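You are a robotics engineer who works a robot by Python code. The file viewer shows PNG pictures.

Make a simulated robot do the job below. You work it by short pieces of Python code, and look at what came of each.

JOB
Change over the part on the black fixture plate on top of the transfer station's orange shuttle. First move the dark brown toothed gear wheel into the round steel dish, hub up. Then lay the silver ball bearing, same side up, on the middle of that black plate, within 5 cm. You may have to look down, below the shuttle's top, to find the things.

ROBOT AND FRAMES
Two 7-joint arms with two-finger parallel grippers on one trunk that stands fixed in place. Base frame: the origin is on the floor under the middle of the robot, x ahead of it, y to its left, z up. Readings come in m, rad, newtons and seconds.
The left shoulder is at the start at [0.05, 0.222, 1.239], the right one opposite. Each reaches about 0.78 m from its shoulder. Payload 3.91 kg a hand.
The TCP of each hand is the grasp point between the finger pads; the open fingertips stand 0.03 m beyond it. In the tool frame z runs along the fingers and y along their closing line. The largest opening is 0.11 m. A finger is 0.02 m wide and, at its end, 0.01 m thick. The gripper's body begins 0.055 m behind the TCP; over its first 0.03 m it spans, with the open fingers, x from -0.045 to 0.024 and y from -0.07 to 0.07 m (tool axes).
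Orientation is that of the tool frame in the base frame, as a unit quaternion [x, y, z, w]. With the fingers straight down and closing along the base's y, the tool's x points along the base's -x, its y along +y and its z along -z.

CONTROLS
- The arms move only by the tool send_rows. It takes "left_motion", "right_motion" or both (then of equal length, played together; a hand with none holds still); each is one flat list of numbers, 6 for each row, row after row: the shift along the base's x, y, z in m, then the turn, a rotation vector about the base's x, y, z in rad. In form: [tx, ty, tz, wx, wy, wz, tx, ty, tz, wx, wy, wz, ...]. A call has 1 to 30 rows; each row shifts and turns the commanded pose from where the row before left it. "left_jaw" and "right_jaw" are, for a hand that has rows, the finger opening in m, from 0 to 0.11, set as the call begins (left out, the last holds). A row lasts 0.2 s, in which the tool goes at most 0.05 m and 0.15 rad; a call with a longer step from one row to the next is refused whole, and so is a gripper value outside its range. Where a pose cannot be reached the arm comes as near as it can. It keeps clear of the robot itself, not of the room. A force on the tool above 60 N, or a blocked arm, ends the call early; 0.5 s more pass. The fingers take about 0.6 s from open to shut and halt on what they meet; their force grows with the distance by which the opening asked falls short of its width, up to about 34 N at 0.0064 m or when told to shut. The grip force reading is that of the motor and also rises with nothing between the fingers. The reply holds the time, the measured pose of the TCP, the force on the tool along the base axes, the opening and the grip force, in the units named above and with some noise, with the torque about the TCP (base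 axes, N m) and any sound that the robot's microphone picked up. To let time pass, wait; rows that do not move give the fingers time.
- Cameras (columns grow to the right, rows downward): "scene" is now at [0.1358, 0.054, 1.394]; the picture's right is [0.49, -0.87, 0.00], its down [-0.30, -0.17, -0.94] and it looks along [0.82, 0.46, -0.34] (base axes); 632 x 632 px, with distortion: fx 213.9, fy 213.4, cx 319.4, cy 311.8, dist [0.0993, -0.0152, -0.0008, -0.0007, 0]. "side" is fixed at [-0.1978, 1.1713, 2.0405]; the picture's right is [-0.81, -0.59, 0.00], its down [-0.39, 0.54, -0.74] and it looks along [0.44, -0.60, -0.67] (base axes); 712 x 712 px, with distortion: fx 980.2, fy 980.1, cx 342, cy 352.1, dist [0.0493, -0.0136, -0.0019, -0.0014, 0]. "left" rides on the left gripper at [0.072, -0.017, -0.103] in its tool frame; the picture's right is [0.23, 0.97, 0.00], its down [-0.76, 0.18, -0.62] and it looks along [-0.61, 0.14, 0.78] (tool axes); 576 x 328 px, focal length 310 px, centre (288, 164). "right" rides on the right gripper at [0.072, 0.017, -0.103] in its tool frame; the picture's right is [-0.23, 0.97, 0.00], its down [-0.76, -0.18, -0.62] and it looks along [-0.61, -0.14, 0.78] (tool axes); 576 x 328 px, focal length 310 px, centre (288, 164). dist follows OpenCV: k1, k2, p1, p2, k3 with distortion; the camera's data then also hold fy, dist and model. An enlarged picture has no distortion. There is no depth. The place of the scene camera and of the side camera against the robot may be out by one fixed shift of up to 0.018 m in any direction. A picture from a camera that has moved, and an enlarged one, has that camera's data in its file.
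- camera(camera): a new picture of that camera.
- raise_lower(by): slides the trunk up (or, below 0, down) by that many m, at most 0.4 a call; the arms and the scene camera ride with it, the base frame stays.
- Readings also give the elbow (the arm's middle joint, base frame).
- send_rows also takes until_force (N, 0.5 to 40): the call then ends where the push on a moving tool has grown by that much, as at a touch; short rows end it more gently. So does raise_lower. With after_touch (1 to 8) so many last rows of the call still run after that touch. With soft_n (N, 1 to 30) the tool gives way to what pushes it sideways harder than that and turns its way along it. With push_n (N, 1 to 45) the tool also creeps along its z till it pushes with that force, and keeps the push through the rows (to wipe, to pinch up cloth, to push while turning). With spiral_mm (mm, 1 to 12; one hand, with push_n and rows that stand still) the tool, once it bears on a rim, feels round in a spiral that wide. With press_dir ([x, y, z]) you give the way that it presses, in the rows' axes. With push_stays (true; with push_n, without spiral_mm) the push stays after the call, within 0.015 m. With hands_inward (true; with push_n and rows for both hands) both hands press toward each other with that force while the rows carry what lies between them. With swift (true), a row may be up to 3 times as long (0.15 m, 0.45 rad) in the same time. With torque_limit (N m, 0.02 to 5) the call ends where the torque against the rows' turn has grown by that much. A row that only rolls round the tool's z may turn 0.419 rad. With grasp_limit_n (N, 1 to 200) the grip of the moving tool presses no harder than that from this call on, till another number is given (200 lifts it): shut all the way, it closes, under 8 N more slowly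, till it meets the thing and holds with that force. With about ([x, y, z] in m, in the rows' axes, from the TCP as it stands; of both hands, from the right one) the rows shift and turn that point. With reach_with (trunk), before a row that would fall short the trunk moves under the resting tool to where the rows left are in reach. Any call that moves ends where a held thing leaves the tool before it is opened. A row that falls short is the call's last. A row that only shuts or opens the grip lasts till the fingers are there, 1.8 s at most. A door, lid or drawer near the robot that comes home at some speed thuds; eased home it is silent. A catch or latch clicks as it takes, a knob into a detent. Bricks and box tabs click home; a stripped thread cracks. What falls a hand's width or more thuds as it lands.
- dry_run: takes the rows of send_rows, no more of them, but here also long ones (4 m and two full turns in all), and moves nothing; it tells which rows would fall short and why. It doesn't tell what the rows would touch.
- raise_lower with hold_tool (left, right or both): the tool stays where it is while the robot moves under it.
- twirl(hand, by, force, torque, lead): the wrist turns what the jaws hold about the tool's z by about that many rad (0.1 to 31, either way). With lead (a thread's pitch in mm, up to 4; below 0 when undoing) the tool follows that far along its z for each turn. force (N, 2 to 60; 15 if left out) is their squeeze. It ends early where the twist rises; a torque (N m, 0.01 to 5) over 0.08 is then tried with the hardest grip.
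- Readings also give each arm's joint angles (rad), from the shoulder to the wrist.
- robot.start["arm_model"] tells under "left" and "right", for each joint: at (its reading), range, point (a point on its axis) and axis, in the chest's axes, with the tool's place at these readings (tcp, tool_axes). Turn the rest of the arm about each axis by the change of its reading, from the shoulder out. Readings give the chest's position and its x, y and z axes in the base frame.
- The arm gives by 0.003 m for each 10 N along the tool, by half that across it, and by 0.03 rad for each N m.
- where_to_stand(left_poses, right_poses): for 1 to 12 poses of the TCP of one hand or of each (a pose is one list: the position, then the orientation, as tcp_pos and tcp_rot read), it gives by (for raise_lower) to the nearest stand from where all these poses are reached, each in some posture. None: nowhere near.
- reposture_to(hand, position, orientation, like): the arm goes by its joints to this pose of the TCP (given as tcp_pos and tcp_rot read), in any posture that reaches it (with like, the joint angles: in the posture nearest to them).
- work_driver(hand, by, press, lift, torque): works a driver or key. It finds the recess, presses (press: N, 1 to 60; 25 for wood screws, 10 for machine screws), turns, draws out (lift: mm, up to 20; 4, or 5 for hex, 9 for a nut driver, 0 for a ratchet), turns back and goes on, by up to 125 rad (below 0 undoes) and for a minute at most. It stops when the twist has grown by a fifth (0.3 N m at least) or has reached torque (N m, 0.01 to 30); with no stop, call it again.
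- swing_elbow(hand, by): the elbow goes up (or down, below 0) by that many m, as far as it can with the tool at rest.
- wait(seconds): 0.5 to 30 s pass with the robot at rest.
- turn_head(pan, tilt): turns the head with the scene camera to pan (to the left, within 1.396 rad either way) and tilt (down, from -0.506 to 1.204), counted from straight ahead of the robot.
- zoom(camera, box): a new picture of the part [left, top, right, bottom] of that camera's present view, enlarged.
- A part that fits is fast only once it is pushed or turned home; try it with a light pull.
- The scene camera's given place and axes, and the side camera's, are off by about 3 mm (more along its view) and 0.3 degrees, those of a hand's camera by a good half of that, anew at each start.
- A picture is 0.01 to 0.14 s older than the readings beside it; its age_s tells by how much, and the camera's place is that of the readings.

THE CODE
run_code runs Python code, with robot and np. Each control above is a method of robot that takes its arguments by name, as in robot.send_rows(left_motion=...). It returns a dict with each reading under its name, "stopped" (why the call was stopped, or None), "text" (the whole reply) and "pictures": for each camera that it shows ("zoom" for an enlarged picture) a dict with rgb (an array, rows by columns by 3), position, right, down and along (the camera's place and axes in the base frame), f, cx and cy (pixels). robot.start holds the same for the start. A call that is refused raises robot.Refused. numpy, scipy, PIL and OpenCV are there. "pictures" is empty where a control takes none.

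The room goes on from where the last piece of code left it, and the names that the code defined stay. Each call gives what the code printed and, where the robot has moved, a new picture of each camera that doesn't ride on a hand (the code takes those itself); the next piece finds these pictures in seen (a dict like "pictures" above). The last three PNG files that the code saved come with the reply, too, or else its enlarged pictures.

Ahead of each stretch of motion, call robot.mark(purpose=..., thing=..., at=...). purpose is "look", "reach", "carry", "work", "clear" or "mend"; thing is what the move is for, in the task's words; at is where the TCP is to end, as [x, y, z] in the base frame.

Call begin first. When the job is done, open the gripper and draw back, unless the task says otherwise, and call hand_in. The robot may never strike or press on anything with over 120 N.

Request:
begin()

```text
The code runs in /workdir/runs/start0.
clock: 0.0
left_tcp_pos: [0.2597, 0.3079, 1.3979]
left_tcp_rot: [0.0, 1.0, 0.0, -0.001]
left_ft_force: [0.1, -1.0, -0.7]
left_ft_torque: [0.02, 0.04, 0.01]
left_opening: 0.1102
left_gripper_force: 0.0
left_joint angles: [0.19, 2.396, 0.482, 1.698, -0.574, 1.962, -2.665]
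left_elbow: [0.0244, 0.4154, 1.4629]
right_tcp_pos: [0.2788, 0.0266, 1.3988]
right_tcp_rot: [-0.001, 1.0, 0.001, 0.001]
right_ft_force: [0.0, 0.0, 0.9]
right_ft_torque: [0.01, 0.02, 0.01]
right_opening: 0.11
right_gripper_force: 0.2
right_joint angles: [2.632, 0.113, -1.667, 1.332, -0.538, 1.829, -1.833]
right_elbow: [0.1975, -0.2353, 1.4982]
trunk travel left (down, up): [-0.481, 0.001]
chest position: [0.0001, 0.0, 1.2401]
chest axes: [[1.0, 0.0002, 0.0], [-0.0002, 1.0, 0.0], [0.0, 0.0, 1.0]]
head pan, tilt: [0.513, 0.351]
at 0 s; pictures: scene, side
```

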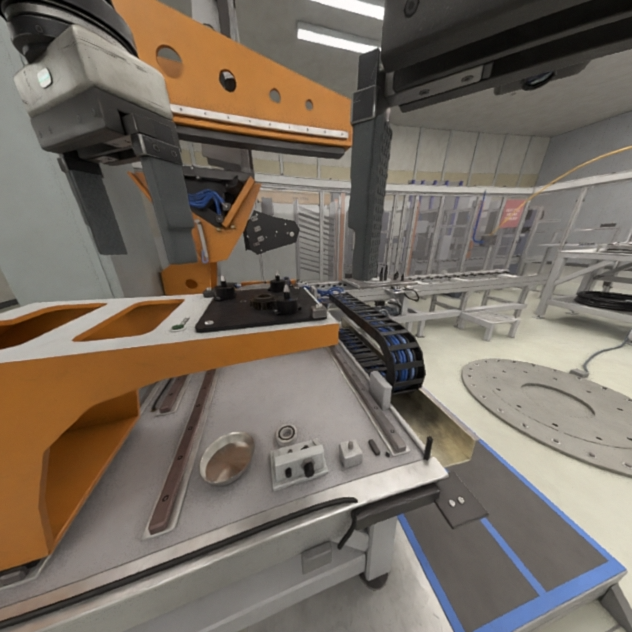

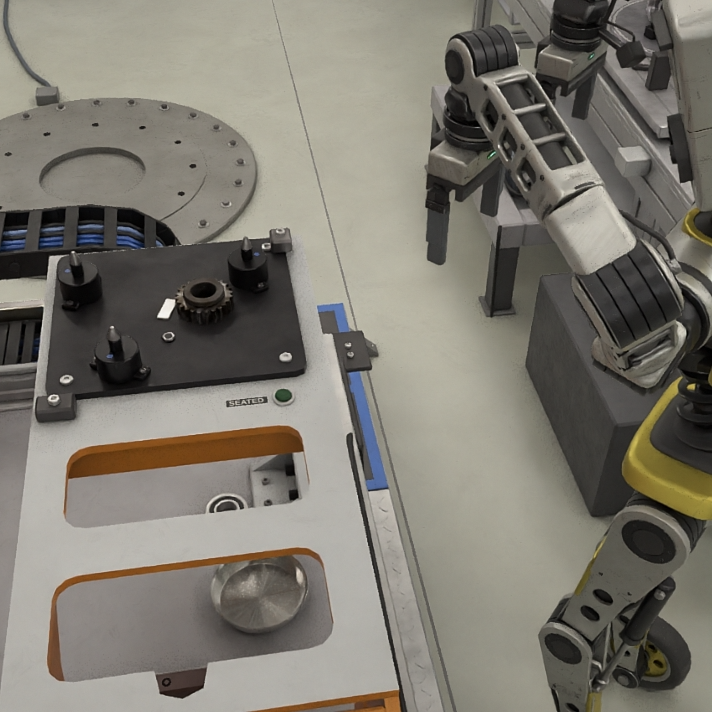

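```python
print(robot.start.keys())
print(robot.start['text'])
for k,v in robot.start['pictures'].items():
    print(k,{a:(b if a!='rgb' else b.shape) for a,b in v.items()})
print(robot.start['arm_model'])
from PIL import Image
z1=robot.zoom(camera='scene',box=[180,250,350,360])
z2=robot.zoom(camera='scene',box=[180,390,380,510])
z3=robot.zoom(camera='side',box=[30,210,330,430])
for z in (z1,z2,z3):
    print({a:(b if a!='rgb' else b.shape) for a,b in z['pictures']['zoom'].items()})
```

```text
dict_keys(['stopped', 'text', 'clock', 'left_tcp_pos', 'left_tcp_rot', 'left_ft_force', 'left_ft_torque', 'left_opening', 'left_gripper_force', 'left_joint angles', 'left_elbow', 'right_tcp_pos', 'right_tcp_rot', 'right_ft_force', 'right_ft_torque', 'right_opening', 'right_gripper_force', 'right_joint angles', 'right_elbow', 'trunk travel left (down, up)', 'chest position', 'chest axes', 'head pan, tilt', 'pictures', 'arm_model'])
clock: 0.0
left_tcp_pos: [0.2597, 0.3079, 1.3979]
left_tcp_rot: [0.0, 1.0, 0.0, -0.001]
left_ft_force: [0.1, -1.0, -0.7]
left_ft_torque: [0.02, 0.04, 0.01]
left_opening: 0.1102
left_gripper_force: 0.0
left_joint angles: [0.19, 2.396, 0.482, 1.698, -0.574, 1.962, -2.665]
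left_elbow: [0.0244, 0.4154, 1.4629]
right_tcp_pos: [0.2788, 0.0266, 1.3988]
right_tcp_rot: [-0.001, 1.0, 0.001, 0.001]
right_ft_force: [0.0, 0.0, 0.9]
right_ft_torque: [0.01, 0.02, 0.01]
right_opening: 0.11
right_gripper_force: 0.2
right_joint angles: [2.632, 0.113, -1.667, 1.332, -0.538, 1.829, -1.833]
right_elbow: [0.1975, -0.2353, 1.4982]
trunk travel left (down, up): [-0.481, 0.001]
chest position: [0.0001, 0.0, 1.2401]
chest axes: [[1.0, 0.0002, 0.0], [-0.0002, 1.0, 0.0], [0.0, 0.0, 1.0]]
head pan, tilt: [0.513, 0.351]
scene {'position': array([0.1358, 0.054 , 1.394 ]), 'right': array([ 0.4906, -0.8714,  0.    ]), 'down': array([-0.2988, -0.1682, -0.9394]), 'along': array([ 0.8186,  0.4609, -0.3429]), 'f': 213.9, 'cx': 319.4, 'cy': 311.8, 'fy': 213.4, 'dist': array([ 0.0993, -0.0152, -0.0008, -0.0007,  0.    ]), 'model': 'radial', 'age_s': 0.093, 'rgb': (632, 632, 3)}
right {'position': array([0.2044, 0.0433, 1.5025]), 'right': array([0.2266, 0.974 , 0.0015]), 'down': array([ 0.7616, -0.1781,  0.6232]), 'along': array([ 0.6072, -0.1401, -0.7821]), 'f': 309.7, 'cx': 288.0, 'cy': 164.0, 'age_s': 0.093, 'rgb': (328, 576, 3)}
left {'position': array([0.189 , 0.2907, 1.502 ]), 'right': array([-2.259e-01,  9.742e-01,  3.000e-04]), 'down': array([0.7624, 0.1766, 0.6226]), 'along': array([ 0.6064,  0.1408, -0.7826]), 'f': 309.7, 'cx': 288.0, 'cy': 164.0, 'age_s': 0.098, 'rgb': (328, 576, 3)}
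side {'position': array([-0.1978,  1.1713,  2.0405]), 'right': array([-0.8066, -0.591 ,  0.    ]), 'down': array([-0.3946,  0.5386, -0.7444]), 'along': array([ 0.44  , -0.6005, -0.6677]), 'f': 980.2, 'cx': 342.0, 'cy': 352.1, 'fy': 980.1, 'dist': array([ 0.0493, -0.0136, -0.0019, -0.0014,  0.    ]), 'model': 'radial', 'age_s': 0.099, 'rgb': (712, 712, 3)}
{'left': {'at': [0.19024, 2.39564, 0.48223, 1.69821, -0.57509, 1.96192, -2.66512], 'range': [[-1.15192, 2.96706], [-0.40143, 2.56563], [-2.56563, 2.56563], [0.03491, 2.51327], [-2.86234, 2.86234], [-2.00713, 2.00713], [-3.00197, 3.00197]], 'point': [[0.05, 0.1578, 0.0], [0.05, 0.2222, 0.0], [0.0376, 0.2828, 0.0644], [0.0249, 0.4174, 0.2242], [0.0999, 0.3909, 0.2748], [0.2608, 0.3079, 0.3494], [0.2608, 0.3079, 0.2944]], 'axis': [[0.0, -1.0, 0.0], [0.982, 0.0, 0.189], [0.1388, -0.6787, -0.7212], [0.5691, 0.6507, -0.5028], [-0.8216, 0.4241, -0.3811], [0.4586, 0.8886, 0.0], [0.0001, -0.0001, 1.0]], 'slides': [False, False, False, False, False, False, False], 'tcp': [0.2608, 0.3079, 0.1594], 'tool_axes': [[-1.0, -0.0001, 0.0001], [-0.0001, 1.0, 0.0001], [-0.0001, 0.0001, -1.0]]}, 'right': {'at': [2.63213, 0.11345, -1.66609, 1.33116, -0.53843, 1.82858, -1.83277], 'range': [[-1.15192, 2.96706], [-0.40143, 2.56563], [-2.56563, 2.56563], [0.03491, 2.51327], [-2.86234, 2.86234], [-2.00713, 2.00713], [-3.00197, 3.00197]], 'point': [[0.05, -0.1578, 0.0], [0.05, -0.2222, 0.0], [0.0933, -0.2324, 0.0774], [0.197, -0.2362, 0.2592], [0.2287, -0.157, 0.2994], [0.2775, 0.0259, 0.3496], [0.2776, 0.026, 0.2946]], 'axis': [[0.0, -1.0, 0.0], [0.873, 0.0, -0.4877], [0.4846, -0.1132, 0.8674], [-0.8638, 0.0946, 0.4949], [0.2492, 0.9339, 0.2564], [-0.9661, 0.258, -0.0008], [0.0012, 0.0012, -1.0]], 'slides': [False, False, False, False, False, False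, False], 'tcp': [0.2777, 0.0261, 0.1596], 'tool_axes': [[-1.0, -0.001, -0.0012], [-0.001, 1.0, 0.0012], [0.0012, 0.0012, -1.0]]}}
{'position': array([0.1358, 0.054 , 1.394 ]), 'right': array([ 0.4906, -0.8714,  0.    ]), 'down': array([-0.2988, -0.1682, -0.9394]), 'along': array([ 0.8186,  0.4609, -0.3429]), 'f': 820.0, 'cx': 514.8, 'cy': 341.3, 'age_s': 0.093, 'rgb': (632, 632, 3)}
{'position': array([0.1358, 0.054 , 1.394 ]), 'right': array([ 0.4906, -0.8714,  0.    ]), 'down': array([-0.2988, -0.1682, -0.9394]), 'along': array([ 0.8186,  0.4609, -0.3429]), 'f': 702.0, 'cx': 436.6, 'cy': -112.7, 'age_s': 0.093, 'rgb': (632, 632, 3)}
{'position': array([-0.1978,  1.1713,  2.0405]), 'right': array([-0.8066, -0.591 ,  0.    ]), 'down': array([-0.3946,  0.5386, -0.7444]), 'along': array([ 0.44  , -0.6005, -0.6677]), 'f': 2340.7, 'cx': 740.4, 'cy': 432.2, 'age_s': 0.099, 'rgb': (712, 712, 3)}
at 0 s; pictures: 002_zoom.png, 003_zoom.png, 004_zoom.png
```

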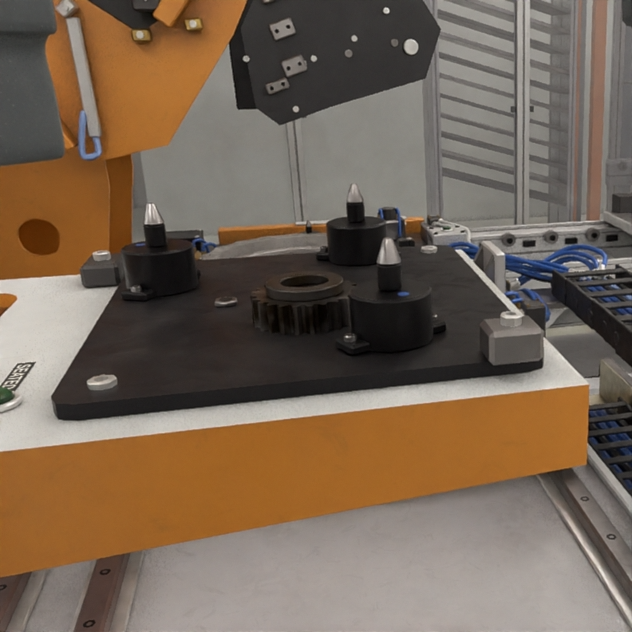

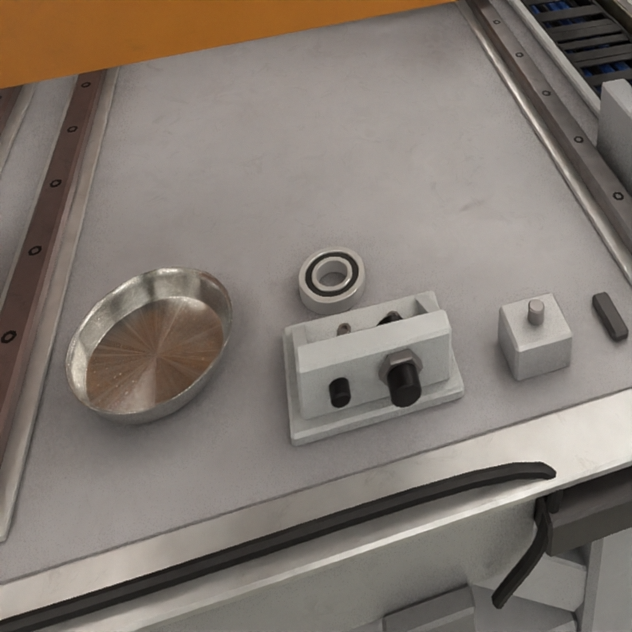

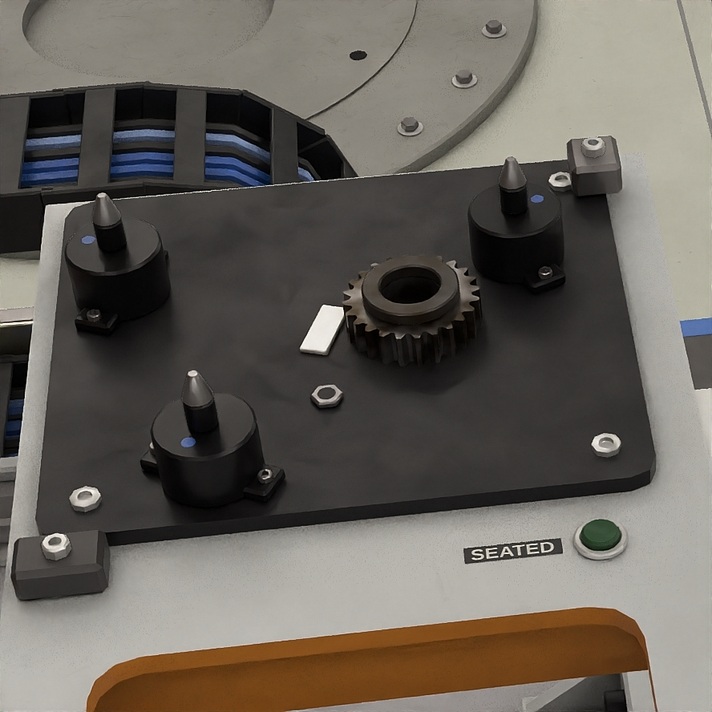

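```python
Z1=z1['pictures']['zoom'];Z2=z2['pictures']['zoom'];Z3=z3['pictures']['zoom']
L0=robot.camera(camera='left')['pictures']['left'];R0=robot.camera(camera='right')['pictures']['right']
Z4=robot.zoom(camera='side',box=[150,440,360,650])['pictures']['zoom']
def sv(p,name,s=1):
    im=Image.fromarray(p['rgb'] if isinstance(p,dict) else p)
    if s!=1: im=im.resize((int(im.width*s),int(im.height*s)),Image.LANCZOS)
    im.save(name)
sv(L0,'l0.png',2);sv(R0,'r0.png',2);sv(Z4,'z4.png')
```

```text
at 0 s; pictures: l0.png, r0.png, z4.png
```

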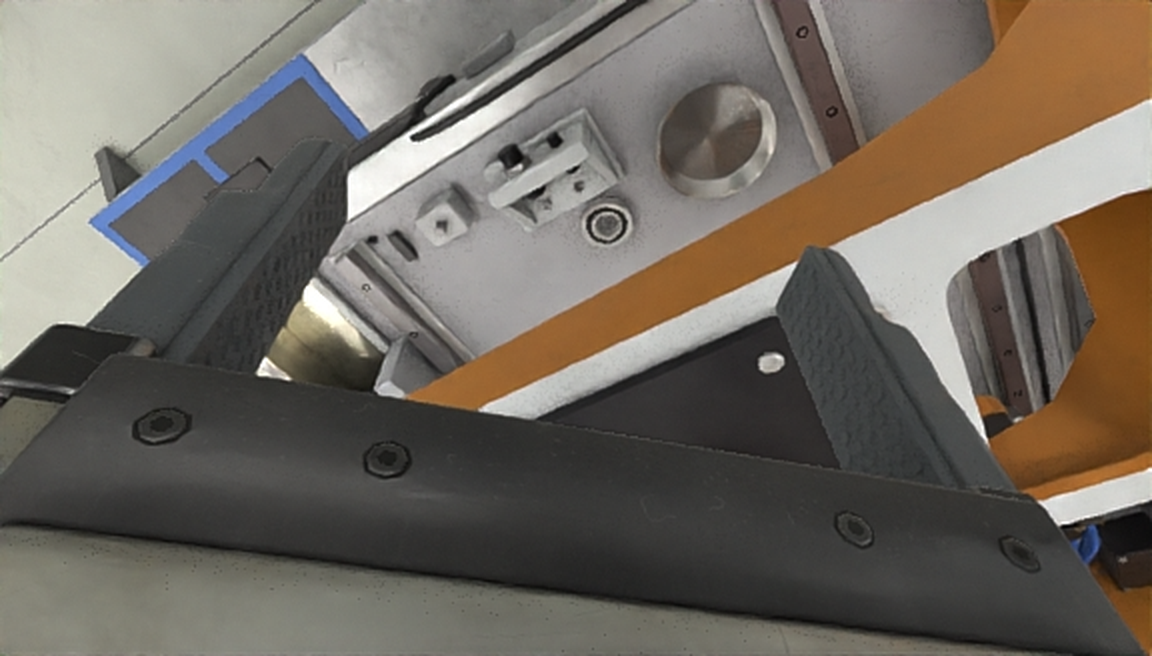

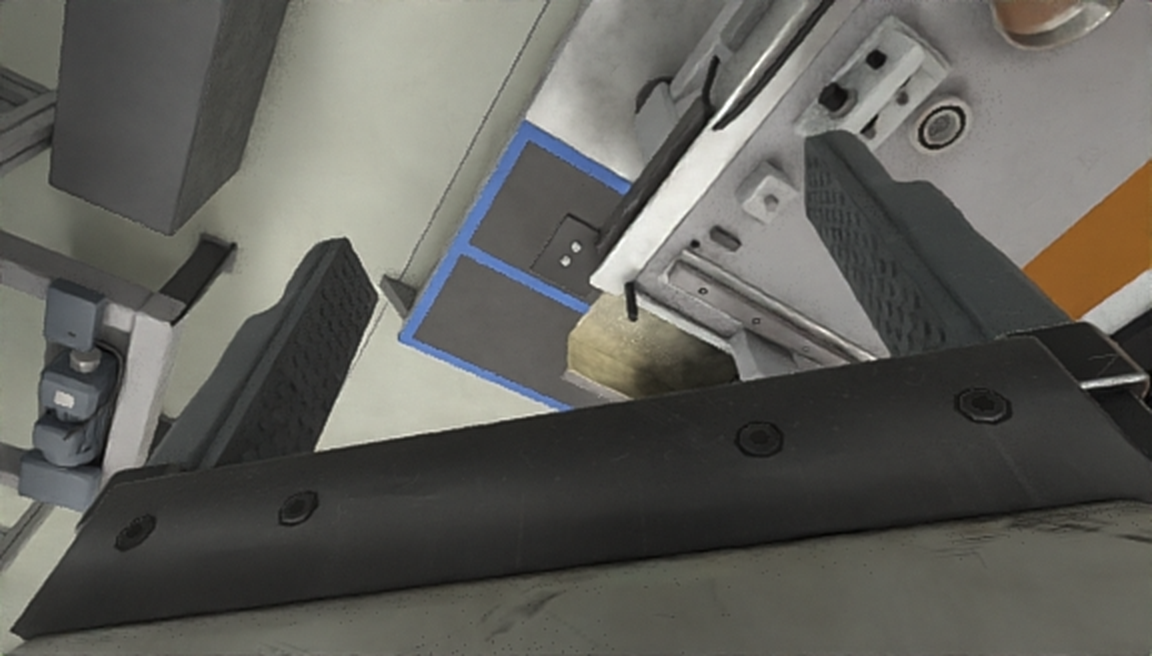

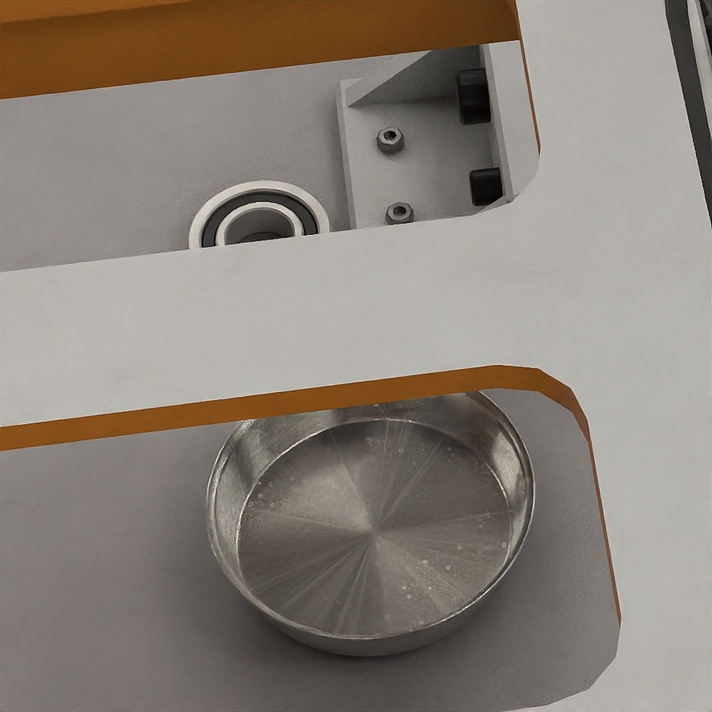

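```python
import cv2
from scipy.spatial.transform import Rotation as Ro
def ray(p,uv):
    f=p['f'];fy=p.get('fy',f)
    if p.get('dist') is not None:
        K=np.array([[f,0,p['cx']],[0,fy,p['cy']],[0,0,1]])
        x,y=cv2.undistortPointsIter(np.array([[uv]],float),K,np.array(p['dist'],float),None,None,(3,100,1e-9))[0,0]
    else: x,y=(uv[0]-p['cx'])/f,(uv[1]-p['cy'])/fy
    d=np.array(p['right'])*x+np.array(p['down'])*y+np.array(p['along'])
    return np.array(p['position'],float),d/np.linalg.norm(d)
def tri(*obs):
    A=np.zeros((3,3));b=np.zeros(3);rs=[ray(p,uv) for p,uv in obs]
    for o,d in rs:
        M=np.eye(3)-np.outer(d,d);A+=M;b+=M@o
    x=np.linalg.solve(A,b)
    return x.round(4),[round(float(np.linalg.norm(np.cross(x-o,d))),4) for o,d in rs]
def onz(p,uv,z):
    o,d=ray(p,uv);return (o+d*(z-o[2])/d[2]).round(4)
def proj(p,X):
    X=np.atleast_2d(np.array(X,float))-np.array(p['position'])
    c=np.stack([X@np.array(p['right']),X@np.array(p['down']),X@np.array(p['along'])],1)
    K=np.array([[p['f'],0,p['cx']],[0,p.get('fy',p['f']),p['cy']],[0,0,1]],float)
    d=np.array(p['dist'],float) if p.get('dist') is not None else np.zeros(5)
    return cv2.projectPoints(c,np.zeros(3),np.zeros(3),K,d)[0][:,0]
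S0=robot.start['pictures']['scene'];D0=robot.start['pictures']['side']
print('pin near',tri((Z1,(388,239)),(Z3,(512,158))))
print('pin far R',tri((Z1,(354,185)),(Z3,(102,195))))
print('pin far L',tri((Z1,(151,205)),(Z3,(193,373))))
print('gear hub top',tri((Z1,(304,281)),(Z3,(411,285))))
print('bolt near L',tri((Z1,(102,380)),(Z3,(606,441))), tri((Z1,(102,380)),(Z3,(606,441)),(L0,(769/2,363/2))))
print('bolt clamp near R',tri((Z1,(512,315)),(Z3,(594,144))))
print('bolt clamp far L',tri((Z1,(101,253)),(Z3,(56,542))))
print('nut',tri((Z1,(226,300)),(Z3,(327,393))))
print('bearing',tri((Z2,(332,274)),(Z4,(260,232))),tri((L0,(607/2,224/2)),(R0,(941/2,127/2))),tri((Z2,(332,274)),(L0,(607/2,224/2)),(R0,(941/2,127/2))))
print('dish bottom',tri((Z2,(158,355)),(Z4,(373,534))),tri((Z2,(158,355)),(L0,(711/2,136/2))))
ZL=robot.zoom(camera='left',box=[230,20,400,140])['pictures']['zoom']
ZR=robot.zoom(camera='right',box=[380,0,560,110])['pictures']['zoom']
ZL2=robot.zoom(camera='left',box=[190,100,430,240])['pictures']['zoom']
print(ZL['rgb'].shape)
```

```text
pin near (array([0.5438, 0.3757, 1.277 ]), [0.0011, 0.0011])
pin far R (array([0.7029, 0.5358, 1.2763]), [0.0017, 0.0017])
pin far L (array([0.552 , 0.6122, 1.2762]), [0.0018, 0.0018])
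gear hub top (array([0.5504, 0.4579, 1.236 ]), [0.0009, 0.0009])
bolt near L (array([0.3998, 0.4746, 1.212 ]), [0.0012, 0.0012]) (array([0.4043, 0.4704, 1.212 ]), [0.0069, 0.003, 0.0093])
bolt clamp near R (array([0.5549, 0.2917, 1.2357]), [0.0003, 0.0003])
bolt clamp far L (array([0.5642, 0.7046, 1.2239]), [0.0015, 0.0015])
nut (array([0.5453, 0.5337, 1.2122]), [0.0013, 0.0013])
bearing (array([0.5811, 0.4342, 0.7383]), [0.0022, 0.0022]) (array([0.5933, 0.4294, 0.731 ]), [0.0015, 0.0015]) (array([0.5871, 0.4302, 0.7362]), [0.0084, 0.0049, 0.0042])
dish bottom (array([0.4287, 0.5313, 0.729 ]), [0.0012, 0.0012]) (array([0.4339, 0.5273, 0.733 ]), [0.0079, 0.0079])
(328, 576, 3)
at 0 s; pictures: 008_zoom.png, 009_zoom.png, 010_zoom.png
```

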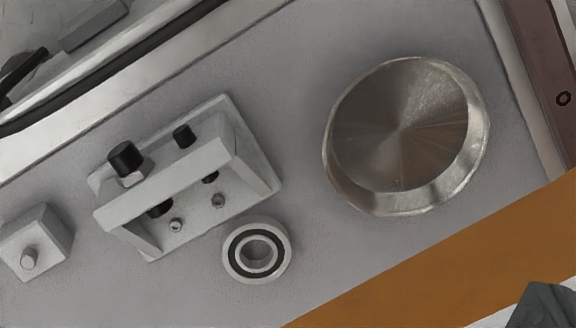

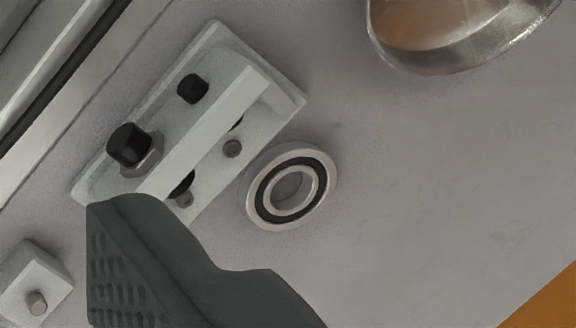

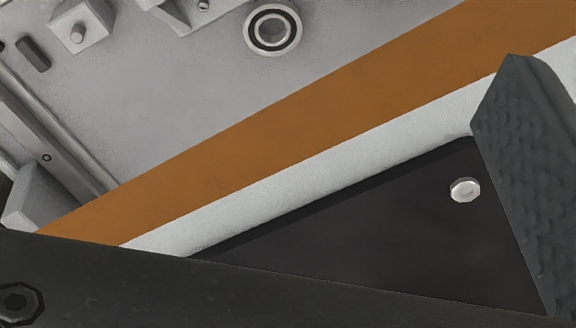

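```python
Z5=robot.zoom(camera='scene',box=[0,270,360,630])['pictures']['zoom']
Z6=robot.zoom(camera='scene',box=[250,280,500,560])['pictures']['zoom']
sv(S0,'s0.png',2);sv(Z5,'z5.png',2);sv(D0,'d0.png',2)
```

```text
at 0 s; pictures: s0.png, z5.png, d0.png
```

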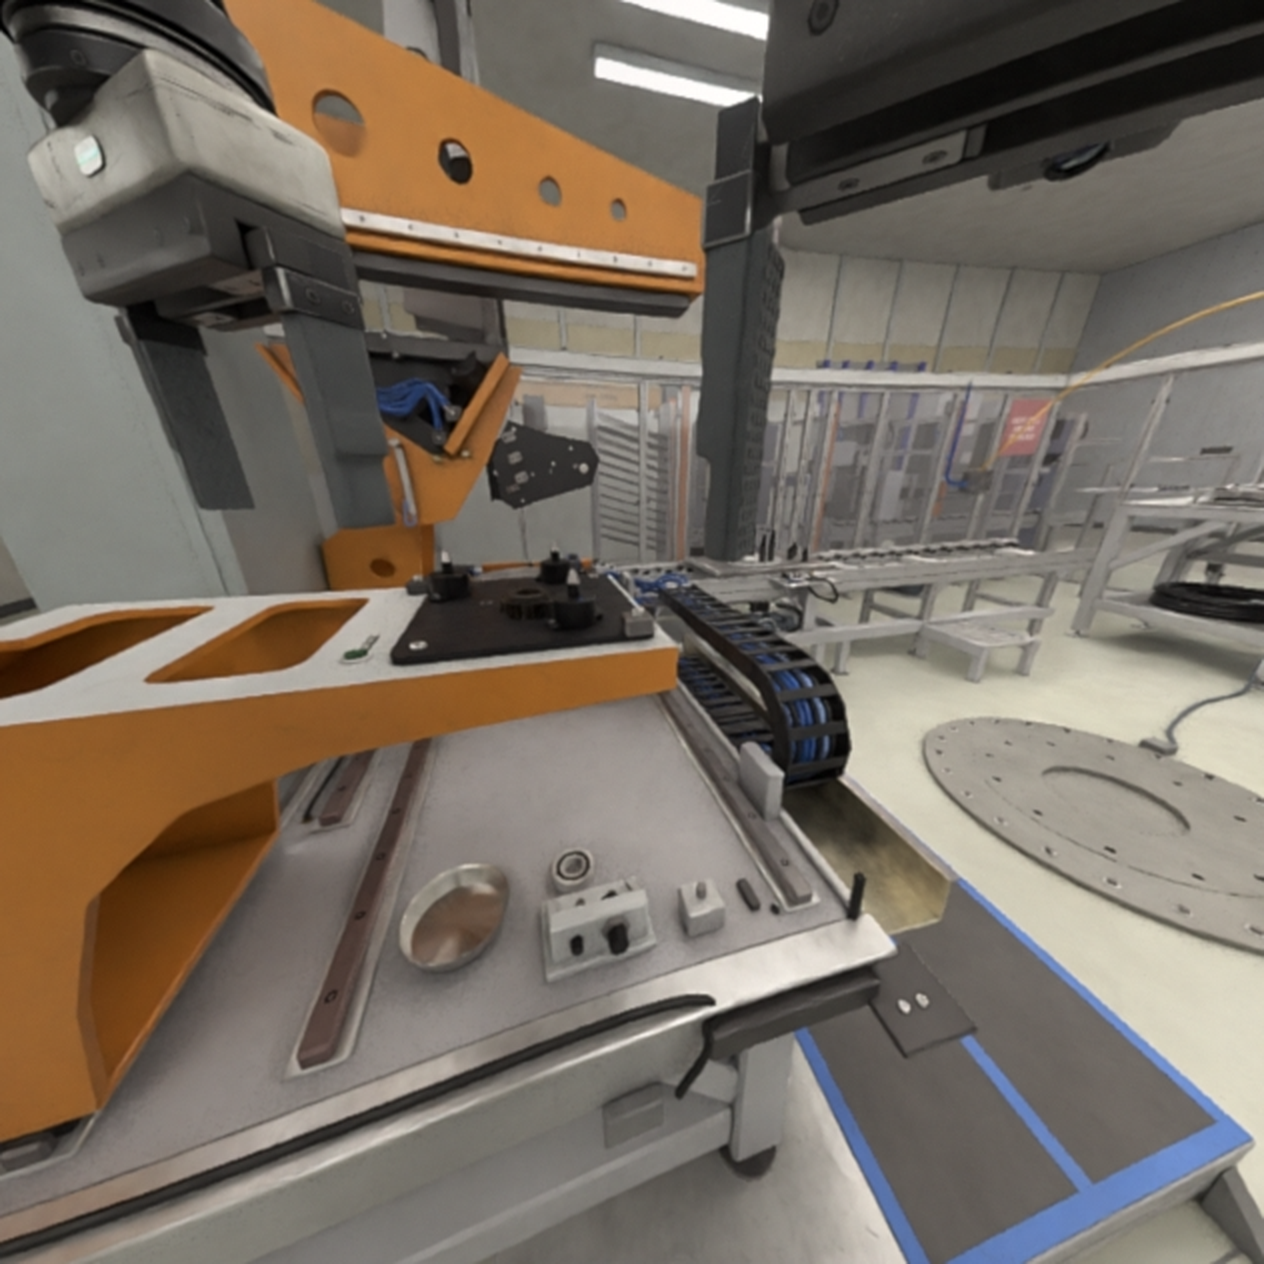

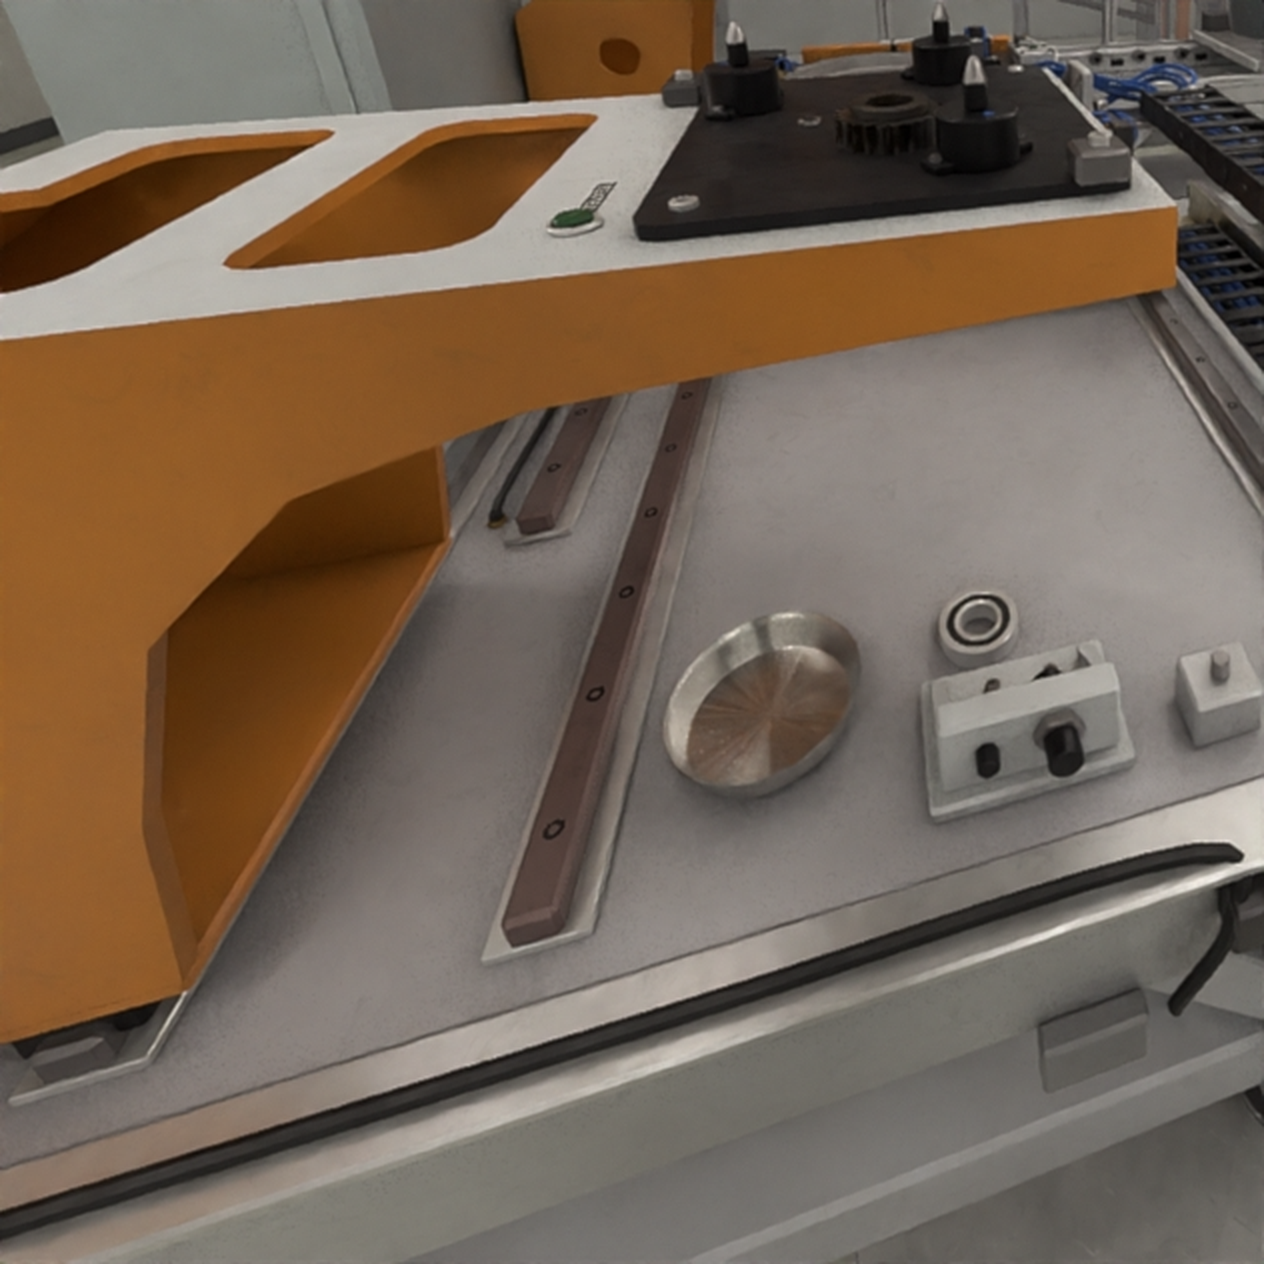

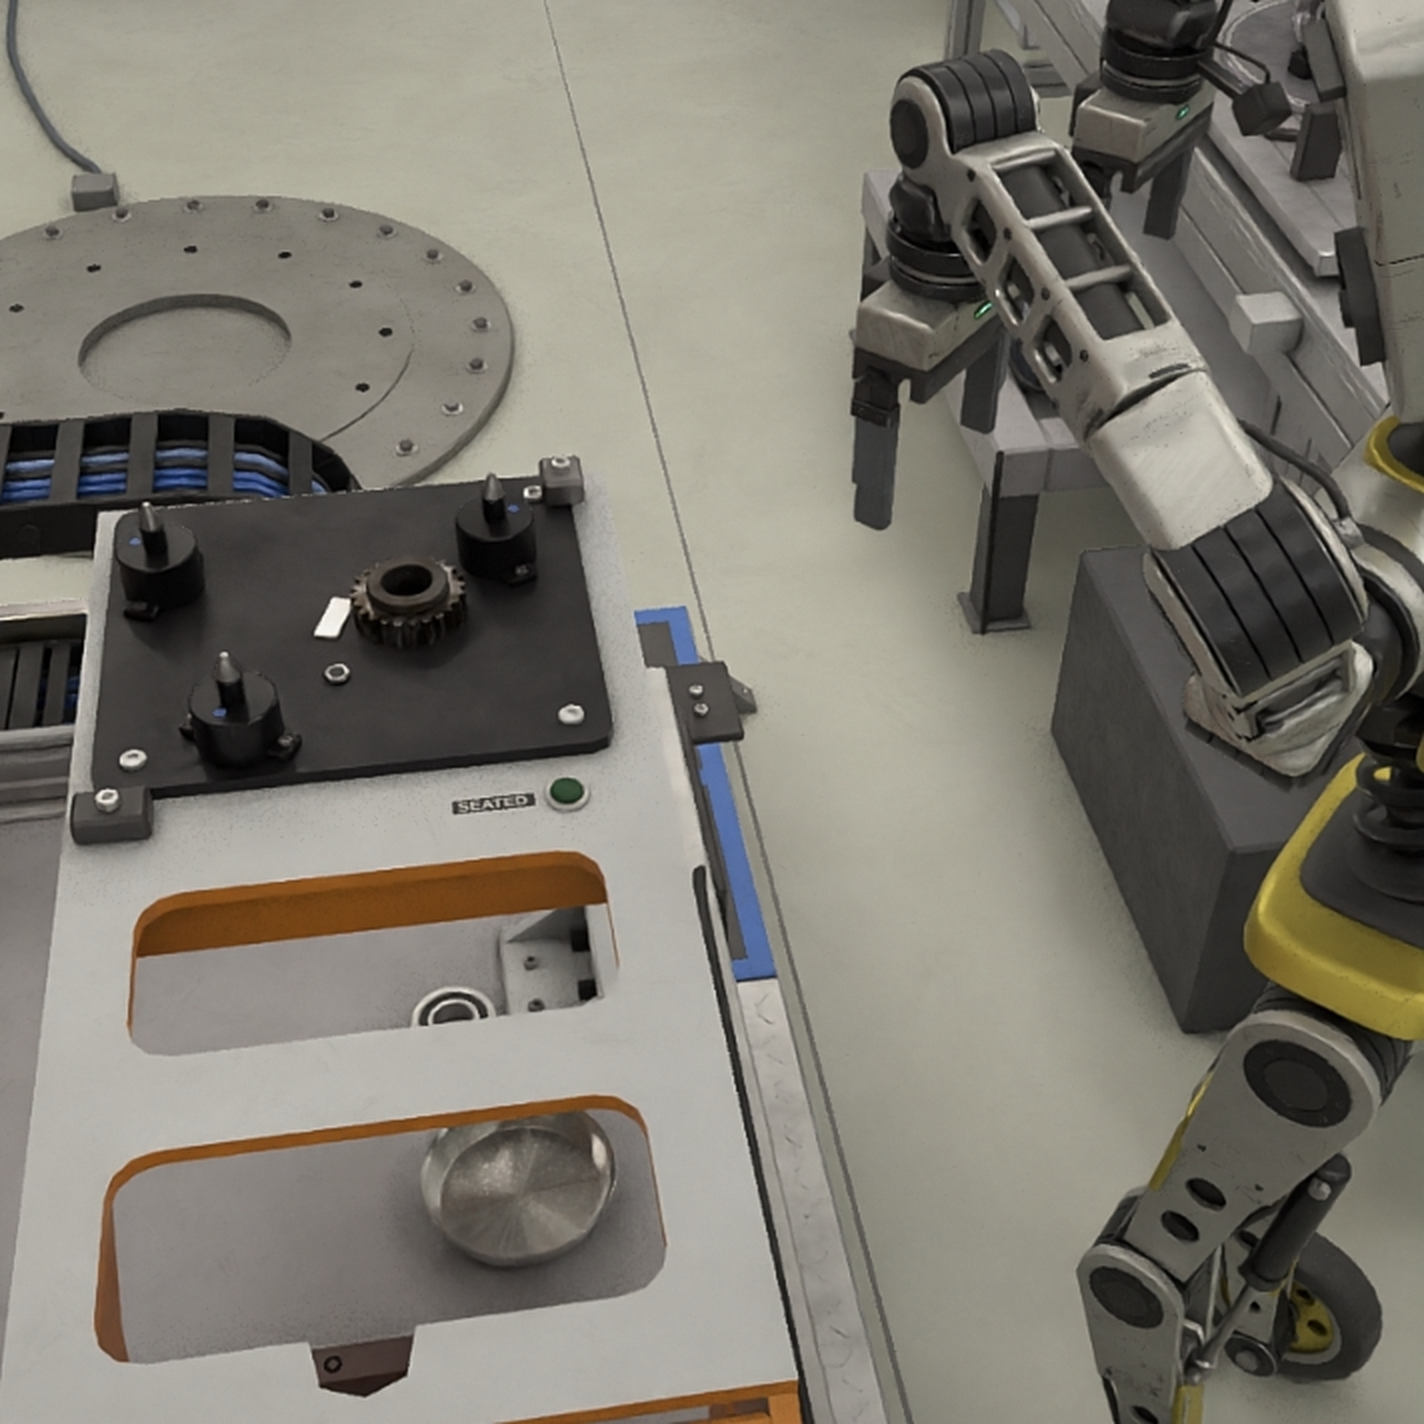

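```python
from scipy.optimize import least_squares
for p in (Z1,Z2,Z5,Z6,S0): p['cam']='scene'
for p in (Z3,Z4,D0): p['cam']='side'
for p in (L0,ZL,ZL2): p['cam']='left'
for p in (R0,ZR): p['cam']='right'
C={
'pinN':[(Z1,(388,239)),(Z3,(512,158))],
'pinR':[(Z1,(354,185)),(Z3,(102,195))],
'pinL':[(Z1,(151,205)),(Z3,(193,373))],
'gear':[(Z1,(304,281)),(Z3,(411,285))],
'boltNL':[(Z1,(102,380)),(Z3,(606,441)),(ZL2,(465.5,191))],
'clampR':[(Z1,(512,315)),(Z3,(594,144))],
'clampL':[(Z1,(101,253)),(Z3,(56,542))],
'nut':[(Z1,(226,300)),(Z3,(327,393))],
'bearing':[(Z2,(332,274)),(Z4,(260,236)),(ZL,(256,251)),(ZR,(291,186.5))],
'dish':[(Z2,(158,355)),(Z4,(373,534)),(ZL,(400,128))],
'peg':[(Z2,(536,305)),(ZL,(27.5,261)),(ZR,(36,306))],
'bb1':[(Z4,(390,135)),(ZL,(176,226))],
'bb2':[(Z4,(399,210)),(ZL,(218,202)),(ZR,(233,149)),(Z2,(345,326))],
}
cams=['scene','side','left','right']
def corr(p,x):
    i=cams.index(p['cam']);q=dict(p)
    M=np.stack([p['right'],p['down'],p['along']],1)
    e=x[3+6*i:9+6*i]
    q['position']=np.array(p['position'])+M@e[:3]+(x[:3] if i<2 else 0)
    M=M@Ro.from_rotvec(e[3:]).as_matrix()
    q['right'],q['down'],q['along']=M.T
    return q
def ba(C,known={}):
    names=list(C);X0=np.array([tri(*C[n])[0] if n not in known else known[n][0] for n in names])
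    sig=np.r_[[.009]*3,([.002,.002,.004]+[.004]*3)*2,([.001,.001,.002]+[.0025]*3)*2]
    def res(v):
        r=[v[:27]/sig]
        for k,n in enumerate(names):
            X=v[27+3*k:30+3*k]
            for p,uv in C[n]: r.append((proj(corr(p,v),X)[0]-uv)/1.5)
            if n in known: r.append((X-known[n][0])/known[n][1])
        return np.concatenate(r)
    s=least_squares(res,np.r_[np.zeros(27),X0.ravel()],x_scale=.01)
    print('cost',s.cost,'shift',s.x[:3].round(4));print(s.x[3:27].reshape(4,6).round(4))
    return s.x[:27],{n:s.x[27+3*k:30+3*k] for k,n in enumerate(names)}
E,P=ba(C)
for n in P: print(n,P[n].round(4))
c=lambda p:corr(p,E)
print('shuttle corner',tri((c(Z1),(588,384)),(c(Z3),(648,153))))
print('plate cNL',tri((c(Z1),(52,400)),(c(Z3),(640,476))))
print('button',tri((c(Z5),(573/2,216/2)),(c(Z3),(600,533))))
print('blue dot',tri((c(Z1),(404,294)),(c(Z3),(537,199))))
print('foot bolt',tri((c(Z1),(350,336)),(c(Z3),(545,271))))
```

```text
cost 5.983433531378753 shift [ 0.0081 -0.0086  0.0037]
[[ 0.0006 -0.     -0.0001 -0.0003  0.002   0.0042]
 [-0.0002 -0.0001 -0.0004 -0.0005  0.0003 -0.0018]
 [-0.     -0.0005 -0.0006  0.0013 -0.0009 -0.0017]
 [ 0.0003  0.0004  0.0003 -0.002   0.0012  0.0015]]
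pinN [0.553  0.3662 1.28  ]
pinR [0.7129 0.5262 1.2791]
pinL [0.5615 0.603  1.2795]
gear [0.5596 0.4486 1.2389]
boltNL [0.4088 0.4655 1.2156]
clampR [0.5639 0.2822 1.2385]
clampL [0.5735 0.6955 1.227 ]
nut [0.5544 0.5246 1.2152]
bearing [0.5886 0.4266 0.7405]
dish [0.4362 0.5233 0.7334]
peg [0.6273 0.206  0.7823]
bb1 [0.5761 0.3409 0.7458]
bb2 [0.5423 0.3751 0.7443]
shuttle corner (array([0.5648, 0.2302, 1.2023]), [0.0006, 0.0006])
plate cNL (array([0.3812, 0.4724, 1.2115]), [0.0008, 0.0008])
button (array([0.3731, 0.5158, 1.2086]), [0.0006, 0.0006])
blue dot (array([0.5486, 0.3528, 1.2461]), [0.0003, 0.0003])
foot bolt (array([0.5232, 0.3781, 1.2212]), [0.0002, 0.0002])
at 0 s; pictures: none, as the robot has not moved
```

```python
zs=1.202
a=onz(c(Z5),(1176/2,207/2),zs);b=onz(c(Z5),(0,340/2),zs)
print('edge',a,b,onz(c(ZL2),(118,246),zs),onz(c(ZL2),(576,35),zs), onz(c(L0),(576,50),zs))
u=(b-a);u/=np.linalg.norm(u);v=np.array([u[1],-u[0],0]);print('u',u,'v',v,np.degrees(np.arctan2(v[1],v[0])))
O=np.array([a[0],a[1],0])
def st(X): X=np.array(X)-O;return np.array([X@u,X@v,X[...,2]]).round(4)
def bs(s): return O+s[0]*u+s[1]*v+np.array([0,0,s[2]])
def onv(p,uv,vv):
    o,d=ray(p,uv);t=(vv-(o-O)@v)/(d@v);return o+t*d
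print('face profile')
for q in [(1176,207),(1176,287),(715,376),(520,412),(440,444),(290,499),(148,650),(142,830),(183,990),(0,1042)]:
    print(q,st(onv(c(Z5),(q[0]/2,q[1]/2),0)))
for n in P: print(n,st(P[n]))
print('plate corners',[st(onz(c(Z3),q,1.211)) for q in [(659,474),(36,533),(67,206),(600,157)]])
print('shuttle far',st(onz(c(Z3),(45,206),zs)))
print('robot',st([0,0,0]),st([.05,.222,0]),st([.05,-.222,0]),st([.136,.054,0]))
zd=.728
for n,q in dict(deckedge1=(0,1165),deckedge2=(1264,780),outer1=(100,1250),outer2=(1264,875),rail=(535,945),rail2=(700,380),brk1=(932,820),brk2=(1135,765),brk3=(922,690)).items(): print(n,st(onz(c(Z5),(q[0]/2,q[1]/2),zd)))
Z7=robot.zoom(camera='scene',box=[255,410,345,500])['pictures']['zoom'];Z7['cam']='scene'
Z8=robot.zoom(camera='side',box=[145,240,265,360])['pictures']['zoom'];Z8['cam']='side'
Z9=robot.zoom(camera='scene',box=[225,260,305,340])['pictures']['zoom'];Z9['cam']='scene'
```

```text
edge [0.5636 0.2297 1.202 ] [0.1834 0.6176 1.202 ] [0.5067 0.2923 1.202 ] [0.3171 0.4834 1.202 ] [0.222  0.5806 1.202 ]
u [-0.69998305  0.71415946  0.        ] v [0.71415946 0.69998305 0.        ] 44.42564415521301
face profile
(1176, 207) [ 0.    -0.     1.202]
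(1176, 287) [-0.0015  0.      1.1481]
(715, 376) [ 0.2651 -0.      1.1324]
(520, 412) [0.3599 0.     1.1278]
(440, 444) [ 0.3986 -0.      1.1159]
(290, 499) [ 0.4678 -0.      1.0972]
(148, 650) [0.5492 0.     1.0209]
(142, 830) [ 0.5901 -0.      0.9008]
(183, 990) [0.6132 0.     0.7676]
(0, 1042) [0.698 0.    0.766]
pinN [0.1049 0.088  1.28  ]
pinR [0.1073 0.3142 1.2791]
pinL [0.268  0.2598 1.2795]
gear [0.1592 0.1504 1.2389]
boltNL [0.2768 0.0545 1.2156]
clampR [0.0373 0.037  1.2385]
clampL [0.3257 0.3332 1.227 ]
nut [0.217  0.1998 1.2152]
bearing [0.1231 0.1557 0.7405]
dish [0.2988 0.1146 0.7334]
peg [-0.0615  0.0289  0.7823]
bb1 [0.0707 0.0868 0.7458]
bb2 [0.1187 0.0866 0.7443]
plate corners [array([0.3013, 0.0293, 1.211 ]), array([0.3008, 0.3479, 1.211 ]), array([0.0187, 0.3519, 1.211 ]), array([0.0128, 0.032 , 1.211 ])]
shuttle far [0.0042 0.3676 1.202 ]
robot [ 0.2305 -0.5633  0.    ] [ 0.354  -0.3722  0.    ] [ 0.0369 -0.683   0.    ] [ 0.1738 -0.4284  0.    ]
deckedge1 [ 0.6828 -0.0394  0.728 ]
deckedge2 [-0.0721 -0.0371  0.728 ]
outer1 [ 0.6054 -0.0912  0.728 ]
outer2 [-0.0442 -0.0957  0.728 ]
rail [ 0.435  -0.0057  0.728 ]
rail2 [0.4413 0.6491 0.728 ]
brk1 [0.1775 0.002  0.728 ]
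brk2 [2.05e-02 1.00e-04 7.28e-01]
brk3 [0.1779 0.1084 0.728 ]
at 0 s; pictures: 013_zoom.png, 014_zoom.png, 015_zoom.png
```

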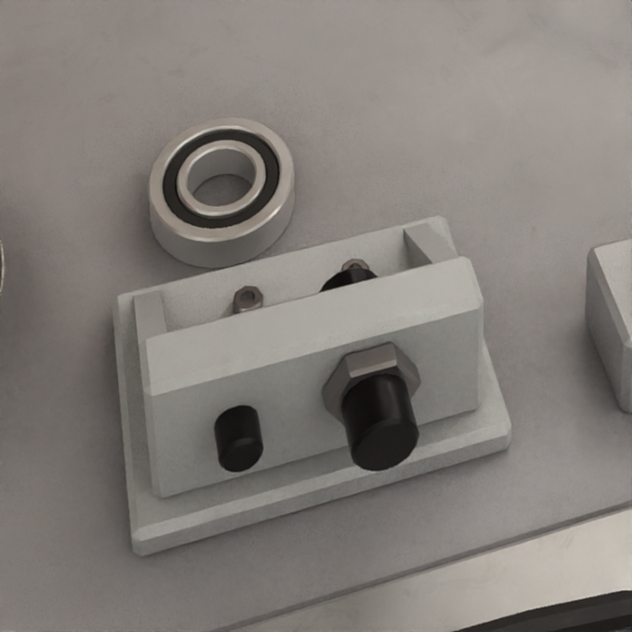

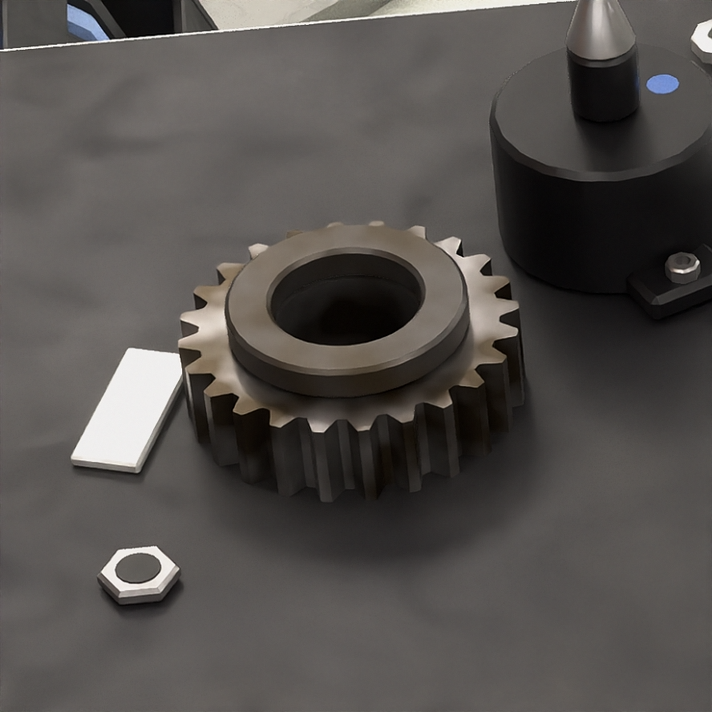

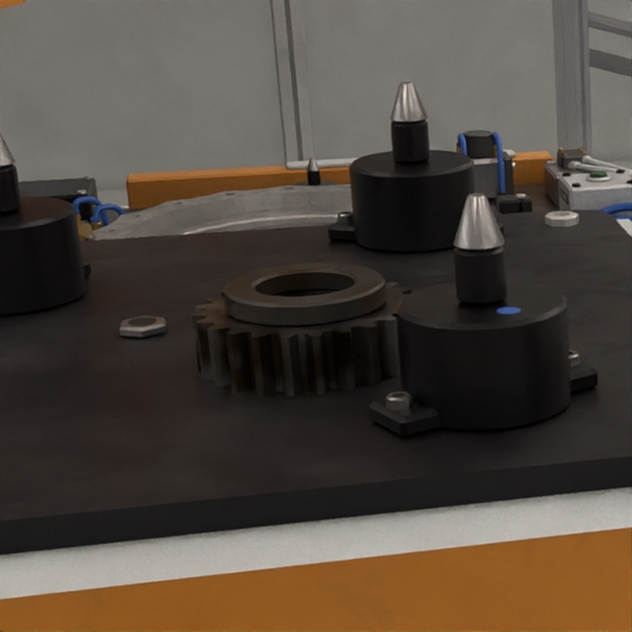

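```python
print('gear ctr',tri((c(Z8),(347,296)),(c(Z9),(305,285))))
def circ(p,pts,z):
    X=np.array([onz(p,q,z) for q in pts])[:,:2]
    A=np.c_[2*X,np.ones(len(X))];s=np.linalg.lstsq(A,(X**2).sum(1),rcond=None)[0]
    r=np.sqrt(s[2]+s[0]**2+s[1]**2);return s[:2].round(4),round(2*r,4),(np.linalg.norm(X-s[:2],axis=1)-r).round(4)
print('teeth',circ(c(Z8),[(179,343),(180,316),(207,392),(278,427),(364,430),(446,406),(503,361),(520,305),(489,257),(376,221),(254,245)],1.231))
print('teeth bottom',circ(c(Z8),[(325,502),(372,500),(416,491),(453,477),(523,403),(250,480)],1.211))
print('hub',circ(c(Z8),[(226,305),(468,293),(347,374),(347,224),(260,357),(440,347)],1.238))
print('tag',[st(onz(c(Z8),q,1.212)) for q in [(128,349),(185,354),(139,468),(71,460)]])
print('nut',[st(onz(c(Z8),q,1.213)) for q in [(98,576),(181,570)]])
print('pinbody',circ(c(Z8),[(490,112),(520,160),(600,181),(680,165),(540,55)],1.245))
print('bearing',circ(c(Z7),[(149,190),(294,168),(222,117),(215,241),(170,138),(275,215)],.7405))
print('bearing',circ(c(Z4),[(189,247),(329,225),(260,181),(210,200),(305,193)],.7405))
print('bearing',circ(c(ZR),[(245,200),(337,175),(297,142),(280,231)],.7405))
for z in (.715,.72,.725): print('bearing bottom',z,st(onz(c(Z7),(220,267),z)))
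print('bearing top front',st(onz(c(Z7),(215,241),.7405)))
for z in (.75,.755,.76,.765,.77):
    print('dish rim',z,circ(c(Z4),[(207,510),(535,490),(370,639),(240,424),(490,398),(250,598),(490,590)],z)[:2],circ(c(Z2),[(66,365),(232,305),(178,268),(120,418),(100,300),(195,382)],z)[:2],circ(c(ZL),[(322,150),(490,125),(415,56),(385,216),(350,85),(460,190)],z)[:2])
print('dish floor',circ(c(Z4),[(238,535),(513,510),(375,419),(290,445),(470,447)],.73))
print('bracket top',st(tri((c(Z7),(148,340)),(c(ZL),(236,156)),(c(ZR),(268,83)))[0]),tri((c(Z7),(148,340)),(c(ZL),(236,156)),(c(ZR),(268,83))))
print('bracket top2',st(tri((c(Z7),(151,392)),(c(ZL),(222,137)),(c(ZR),(249,64)))[0]),st(tri((c(Z7),(478,303)),(c(ZL),(93,214)))[0]))
print('bracket base',st(tri((c(Z7),(118,295)),(c(ZL),(282,187)),(c(ZR),(307,101)))[0]),st(tri((c(Z7),(443,217)),(c(ZL),(149,262)),(c(Z4),(339,80)))[0]))
```

```text
gear ctr (array([0.5601, 0.4483, 1.2388]), [0.0001, 0.0001])
teeth (array([0.5604, 0.4484]), np.float64(0.0758), array([-0.    ,  0.0004, -0.0003,  0.0002, -0.0001, -0.0002, -0.0001,
        0.0003, -0.    , -0.0002, -0.0001]))
teeth bottom (array([0.5589, 0.4488]), np.float64(0.0733), array([ 0.0004,  0.    , -0.0002, -0.0001,  0.0001, -0.0002]))
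hub (array([0.5602, 0.4479]), np.float64(0.0542), array([ 0.    , -0.0007, -0.0003,  0.0002, -0.0001,  0.0008]))
tag [array([0.1364, 0.2019, 1.212 ]), array([0.1401, 0.1891, 1.212 ]), array([0.1793, 0.1998, 1.212 ]), array([0.1743, 0.2148, 1.212 ])]
nut [array([0.2161, 0.209 , 1.213 ]), array([0.2165, 0.1911, 1.213 ])]
pinbody (array([0.5528, 0.3661]), np.float64(0.055), array([ 0.0001, -0.0001, -0.    ,  0.0001, -0.0001]))
bearing (array([0.5893, 0.4268]), np.float64(0.0723), array([-0.0006, -0.0002, -0.0004,  0.    ,  0.0009,  0.0004]))
bearing (array([0.5899, 0.4266]), np.float64(0.0696), array([-0.0001,  0.0003,  0.0003,  0.    , -0.0005]))
bearing (array([0.5886, 0.4267]), np.float64(0.075), array([-0.0012, -0.0011,  0.0011,  0.0011]))
bearing bottom 0.715 [0.1286 0.1276 0.715 ]
bearing bottom 0.72 [0.1288 0.1234 0.72  ]
bearing bottom 0.725 [0.129  0.1193 0.725 ]
bearing top front [0.1304 0.121  0.7405]
dish rim 0.75 (array([0.4421, 0.5154]), np.float64(0.1505)) (array([0.4403, 0.5336]), np.float64(0.1529)) (array([0.4421, 0.5283]), np.float64(0.1517))
dish rim 0.755 (array([0.4397, 0.5179]), np.float64(0.1499)) (array([0.438 , 0.5298]), np.float64(0.1517)) (array([0.4404, 0.5267]), np.float64(0.1507))
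dish rim 0.76 (array([0.4373, 0.5204]), np.float64(0.1493)) (array([0.4357, 0.5261]), np.float64(0.1505)) (array([0.4387, 0.5251]), np.float64(0.1497))
dish rim 0.765 (array([0.4348, 0.5229]), np.float64(0.1487)) (array([0.4334, 0.5223]), np.float64(0.1494)) (array([0.437 , 0.5235]), np.float64(0.1487))
dish rim 0.77 (array([0.4324, 0.5254]), np.float64(0.1481)) (array([0.4311, 0.5185]), np.float64(0.1482)) (array([0.4353, 0.522 ]), np.float64(0.1477))
dish floor (array([0.4375, 0.5203]), np.float64(0.1278), array([-0.0005,  0.0006, -0.0004,  0.001 , -0.0007]))
bracket top [0.1652 0.0398 0.7908] (array([0.4764, 0.3755, 0.7908]), [0.0008, 0.0016, 0.0011])
bracket top2 [0.1654 0.0167 0.793 ] [0.0304 0.0151 0.7989]
bracket base [0.1766 0.1117 0.7325] [0.0213 0.1098 0.7356]
at 0 s; pictures: none, as the robot has not moved
```

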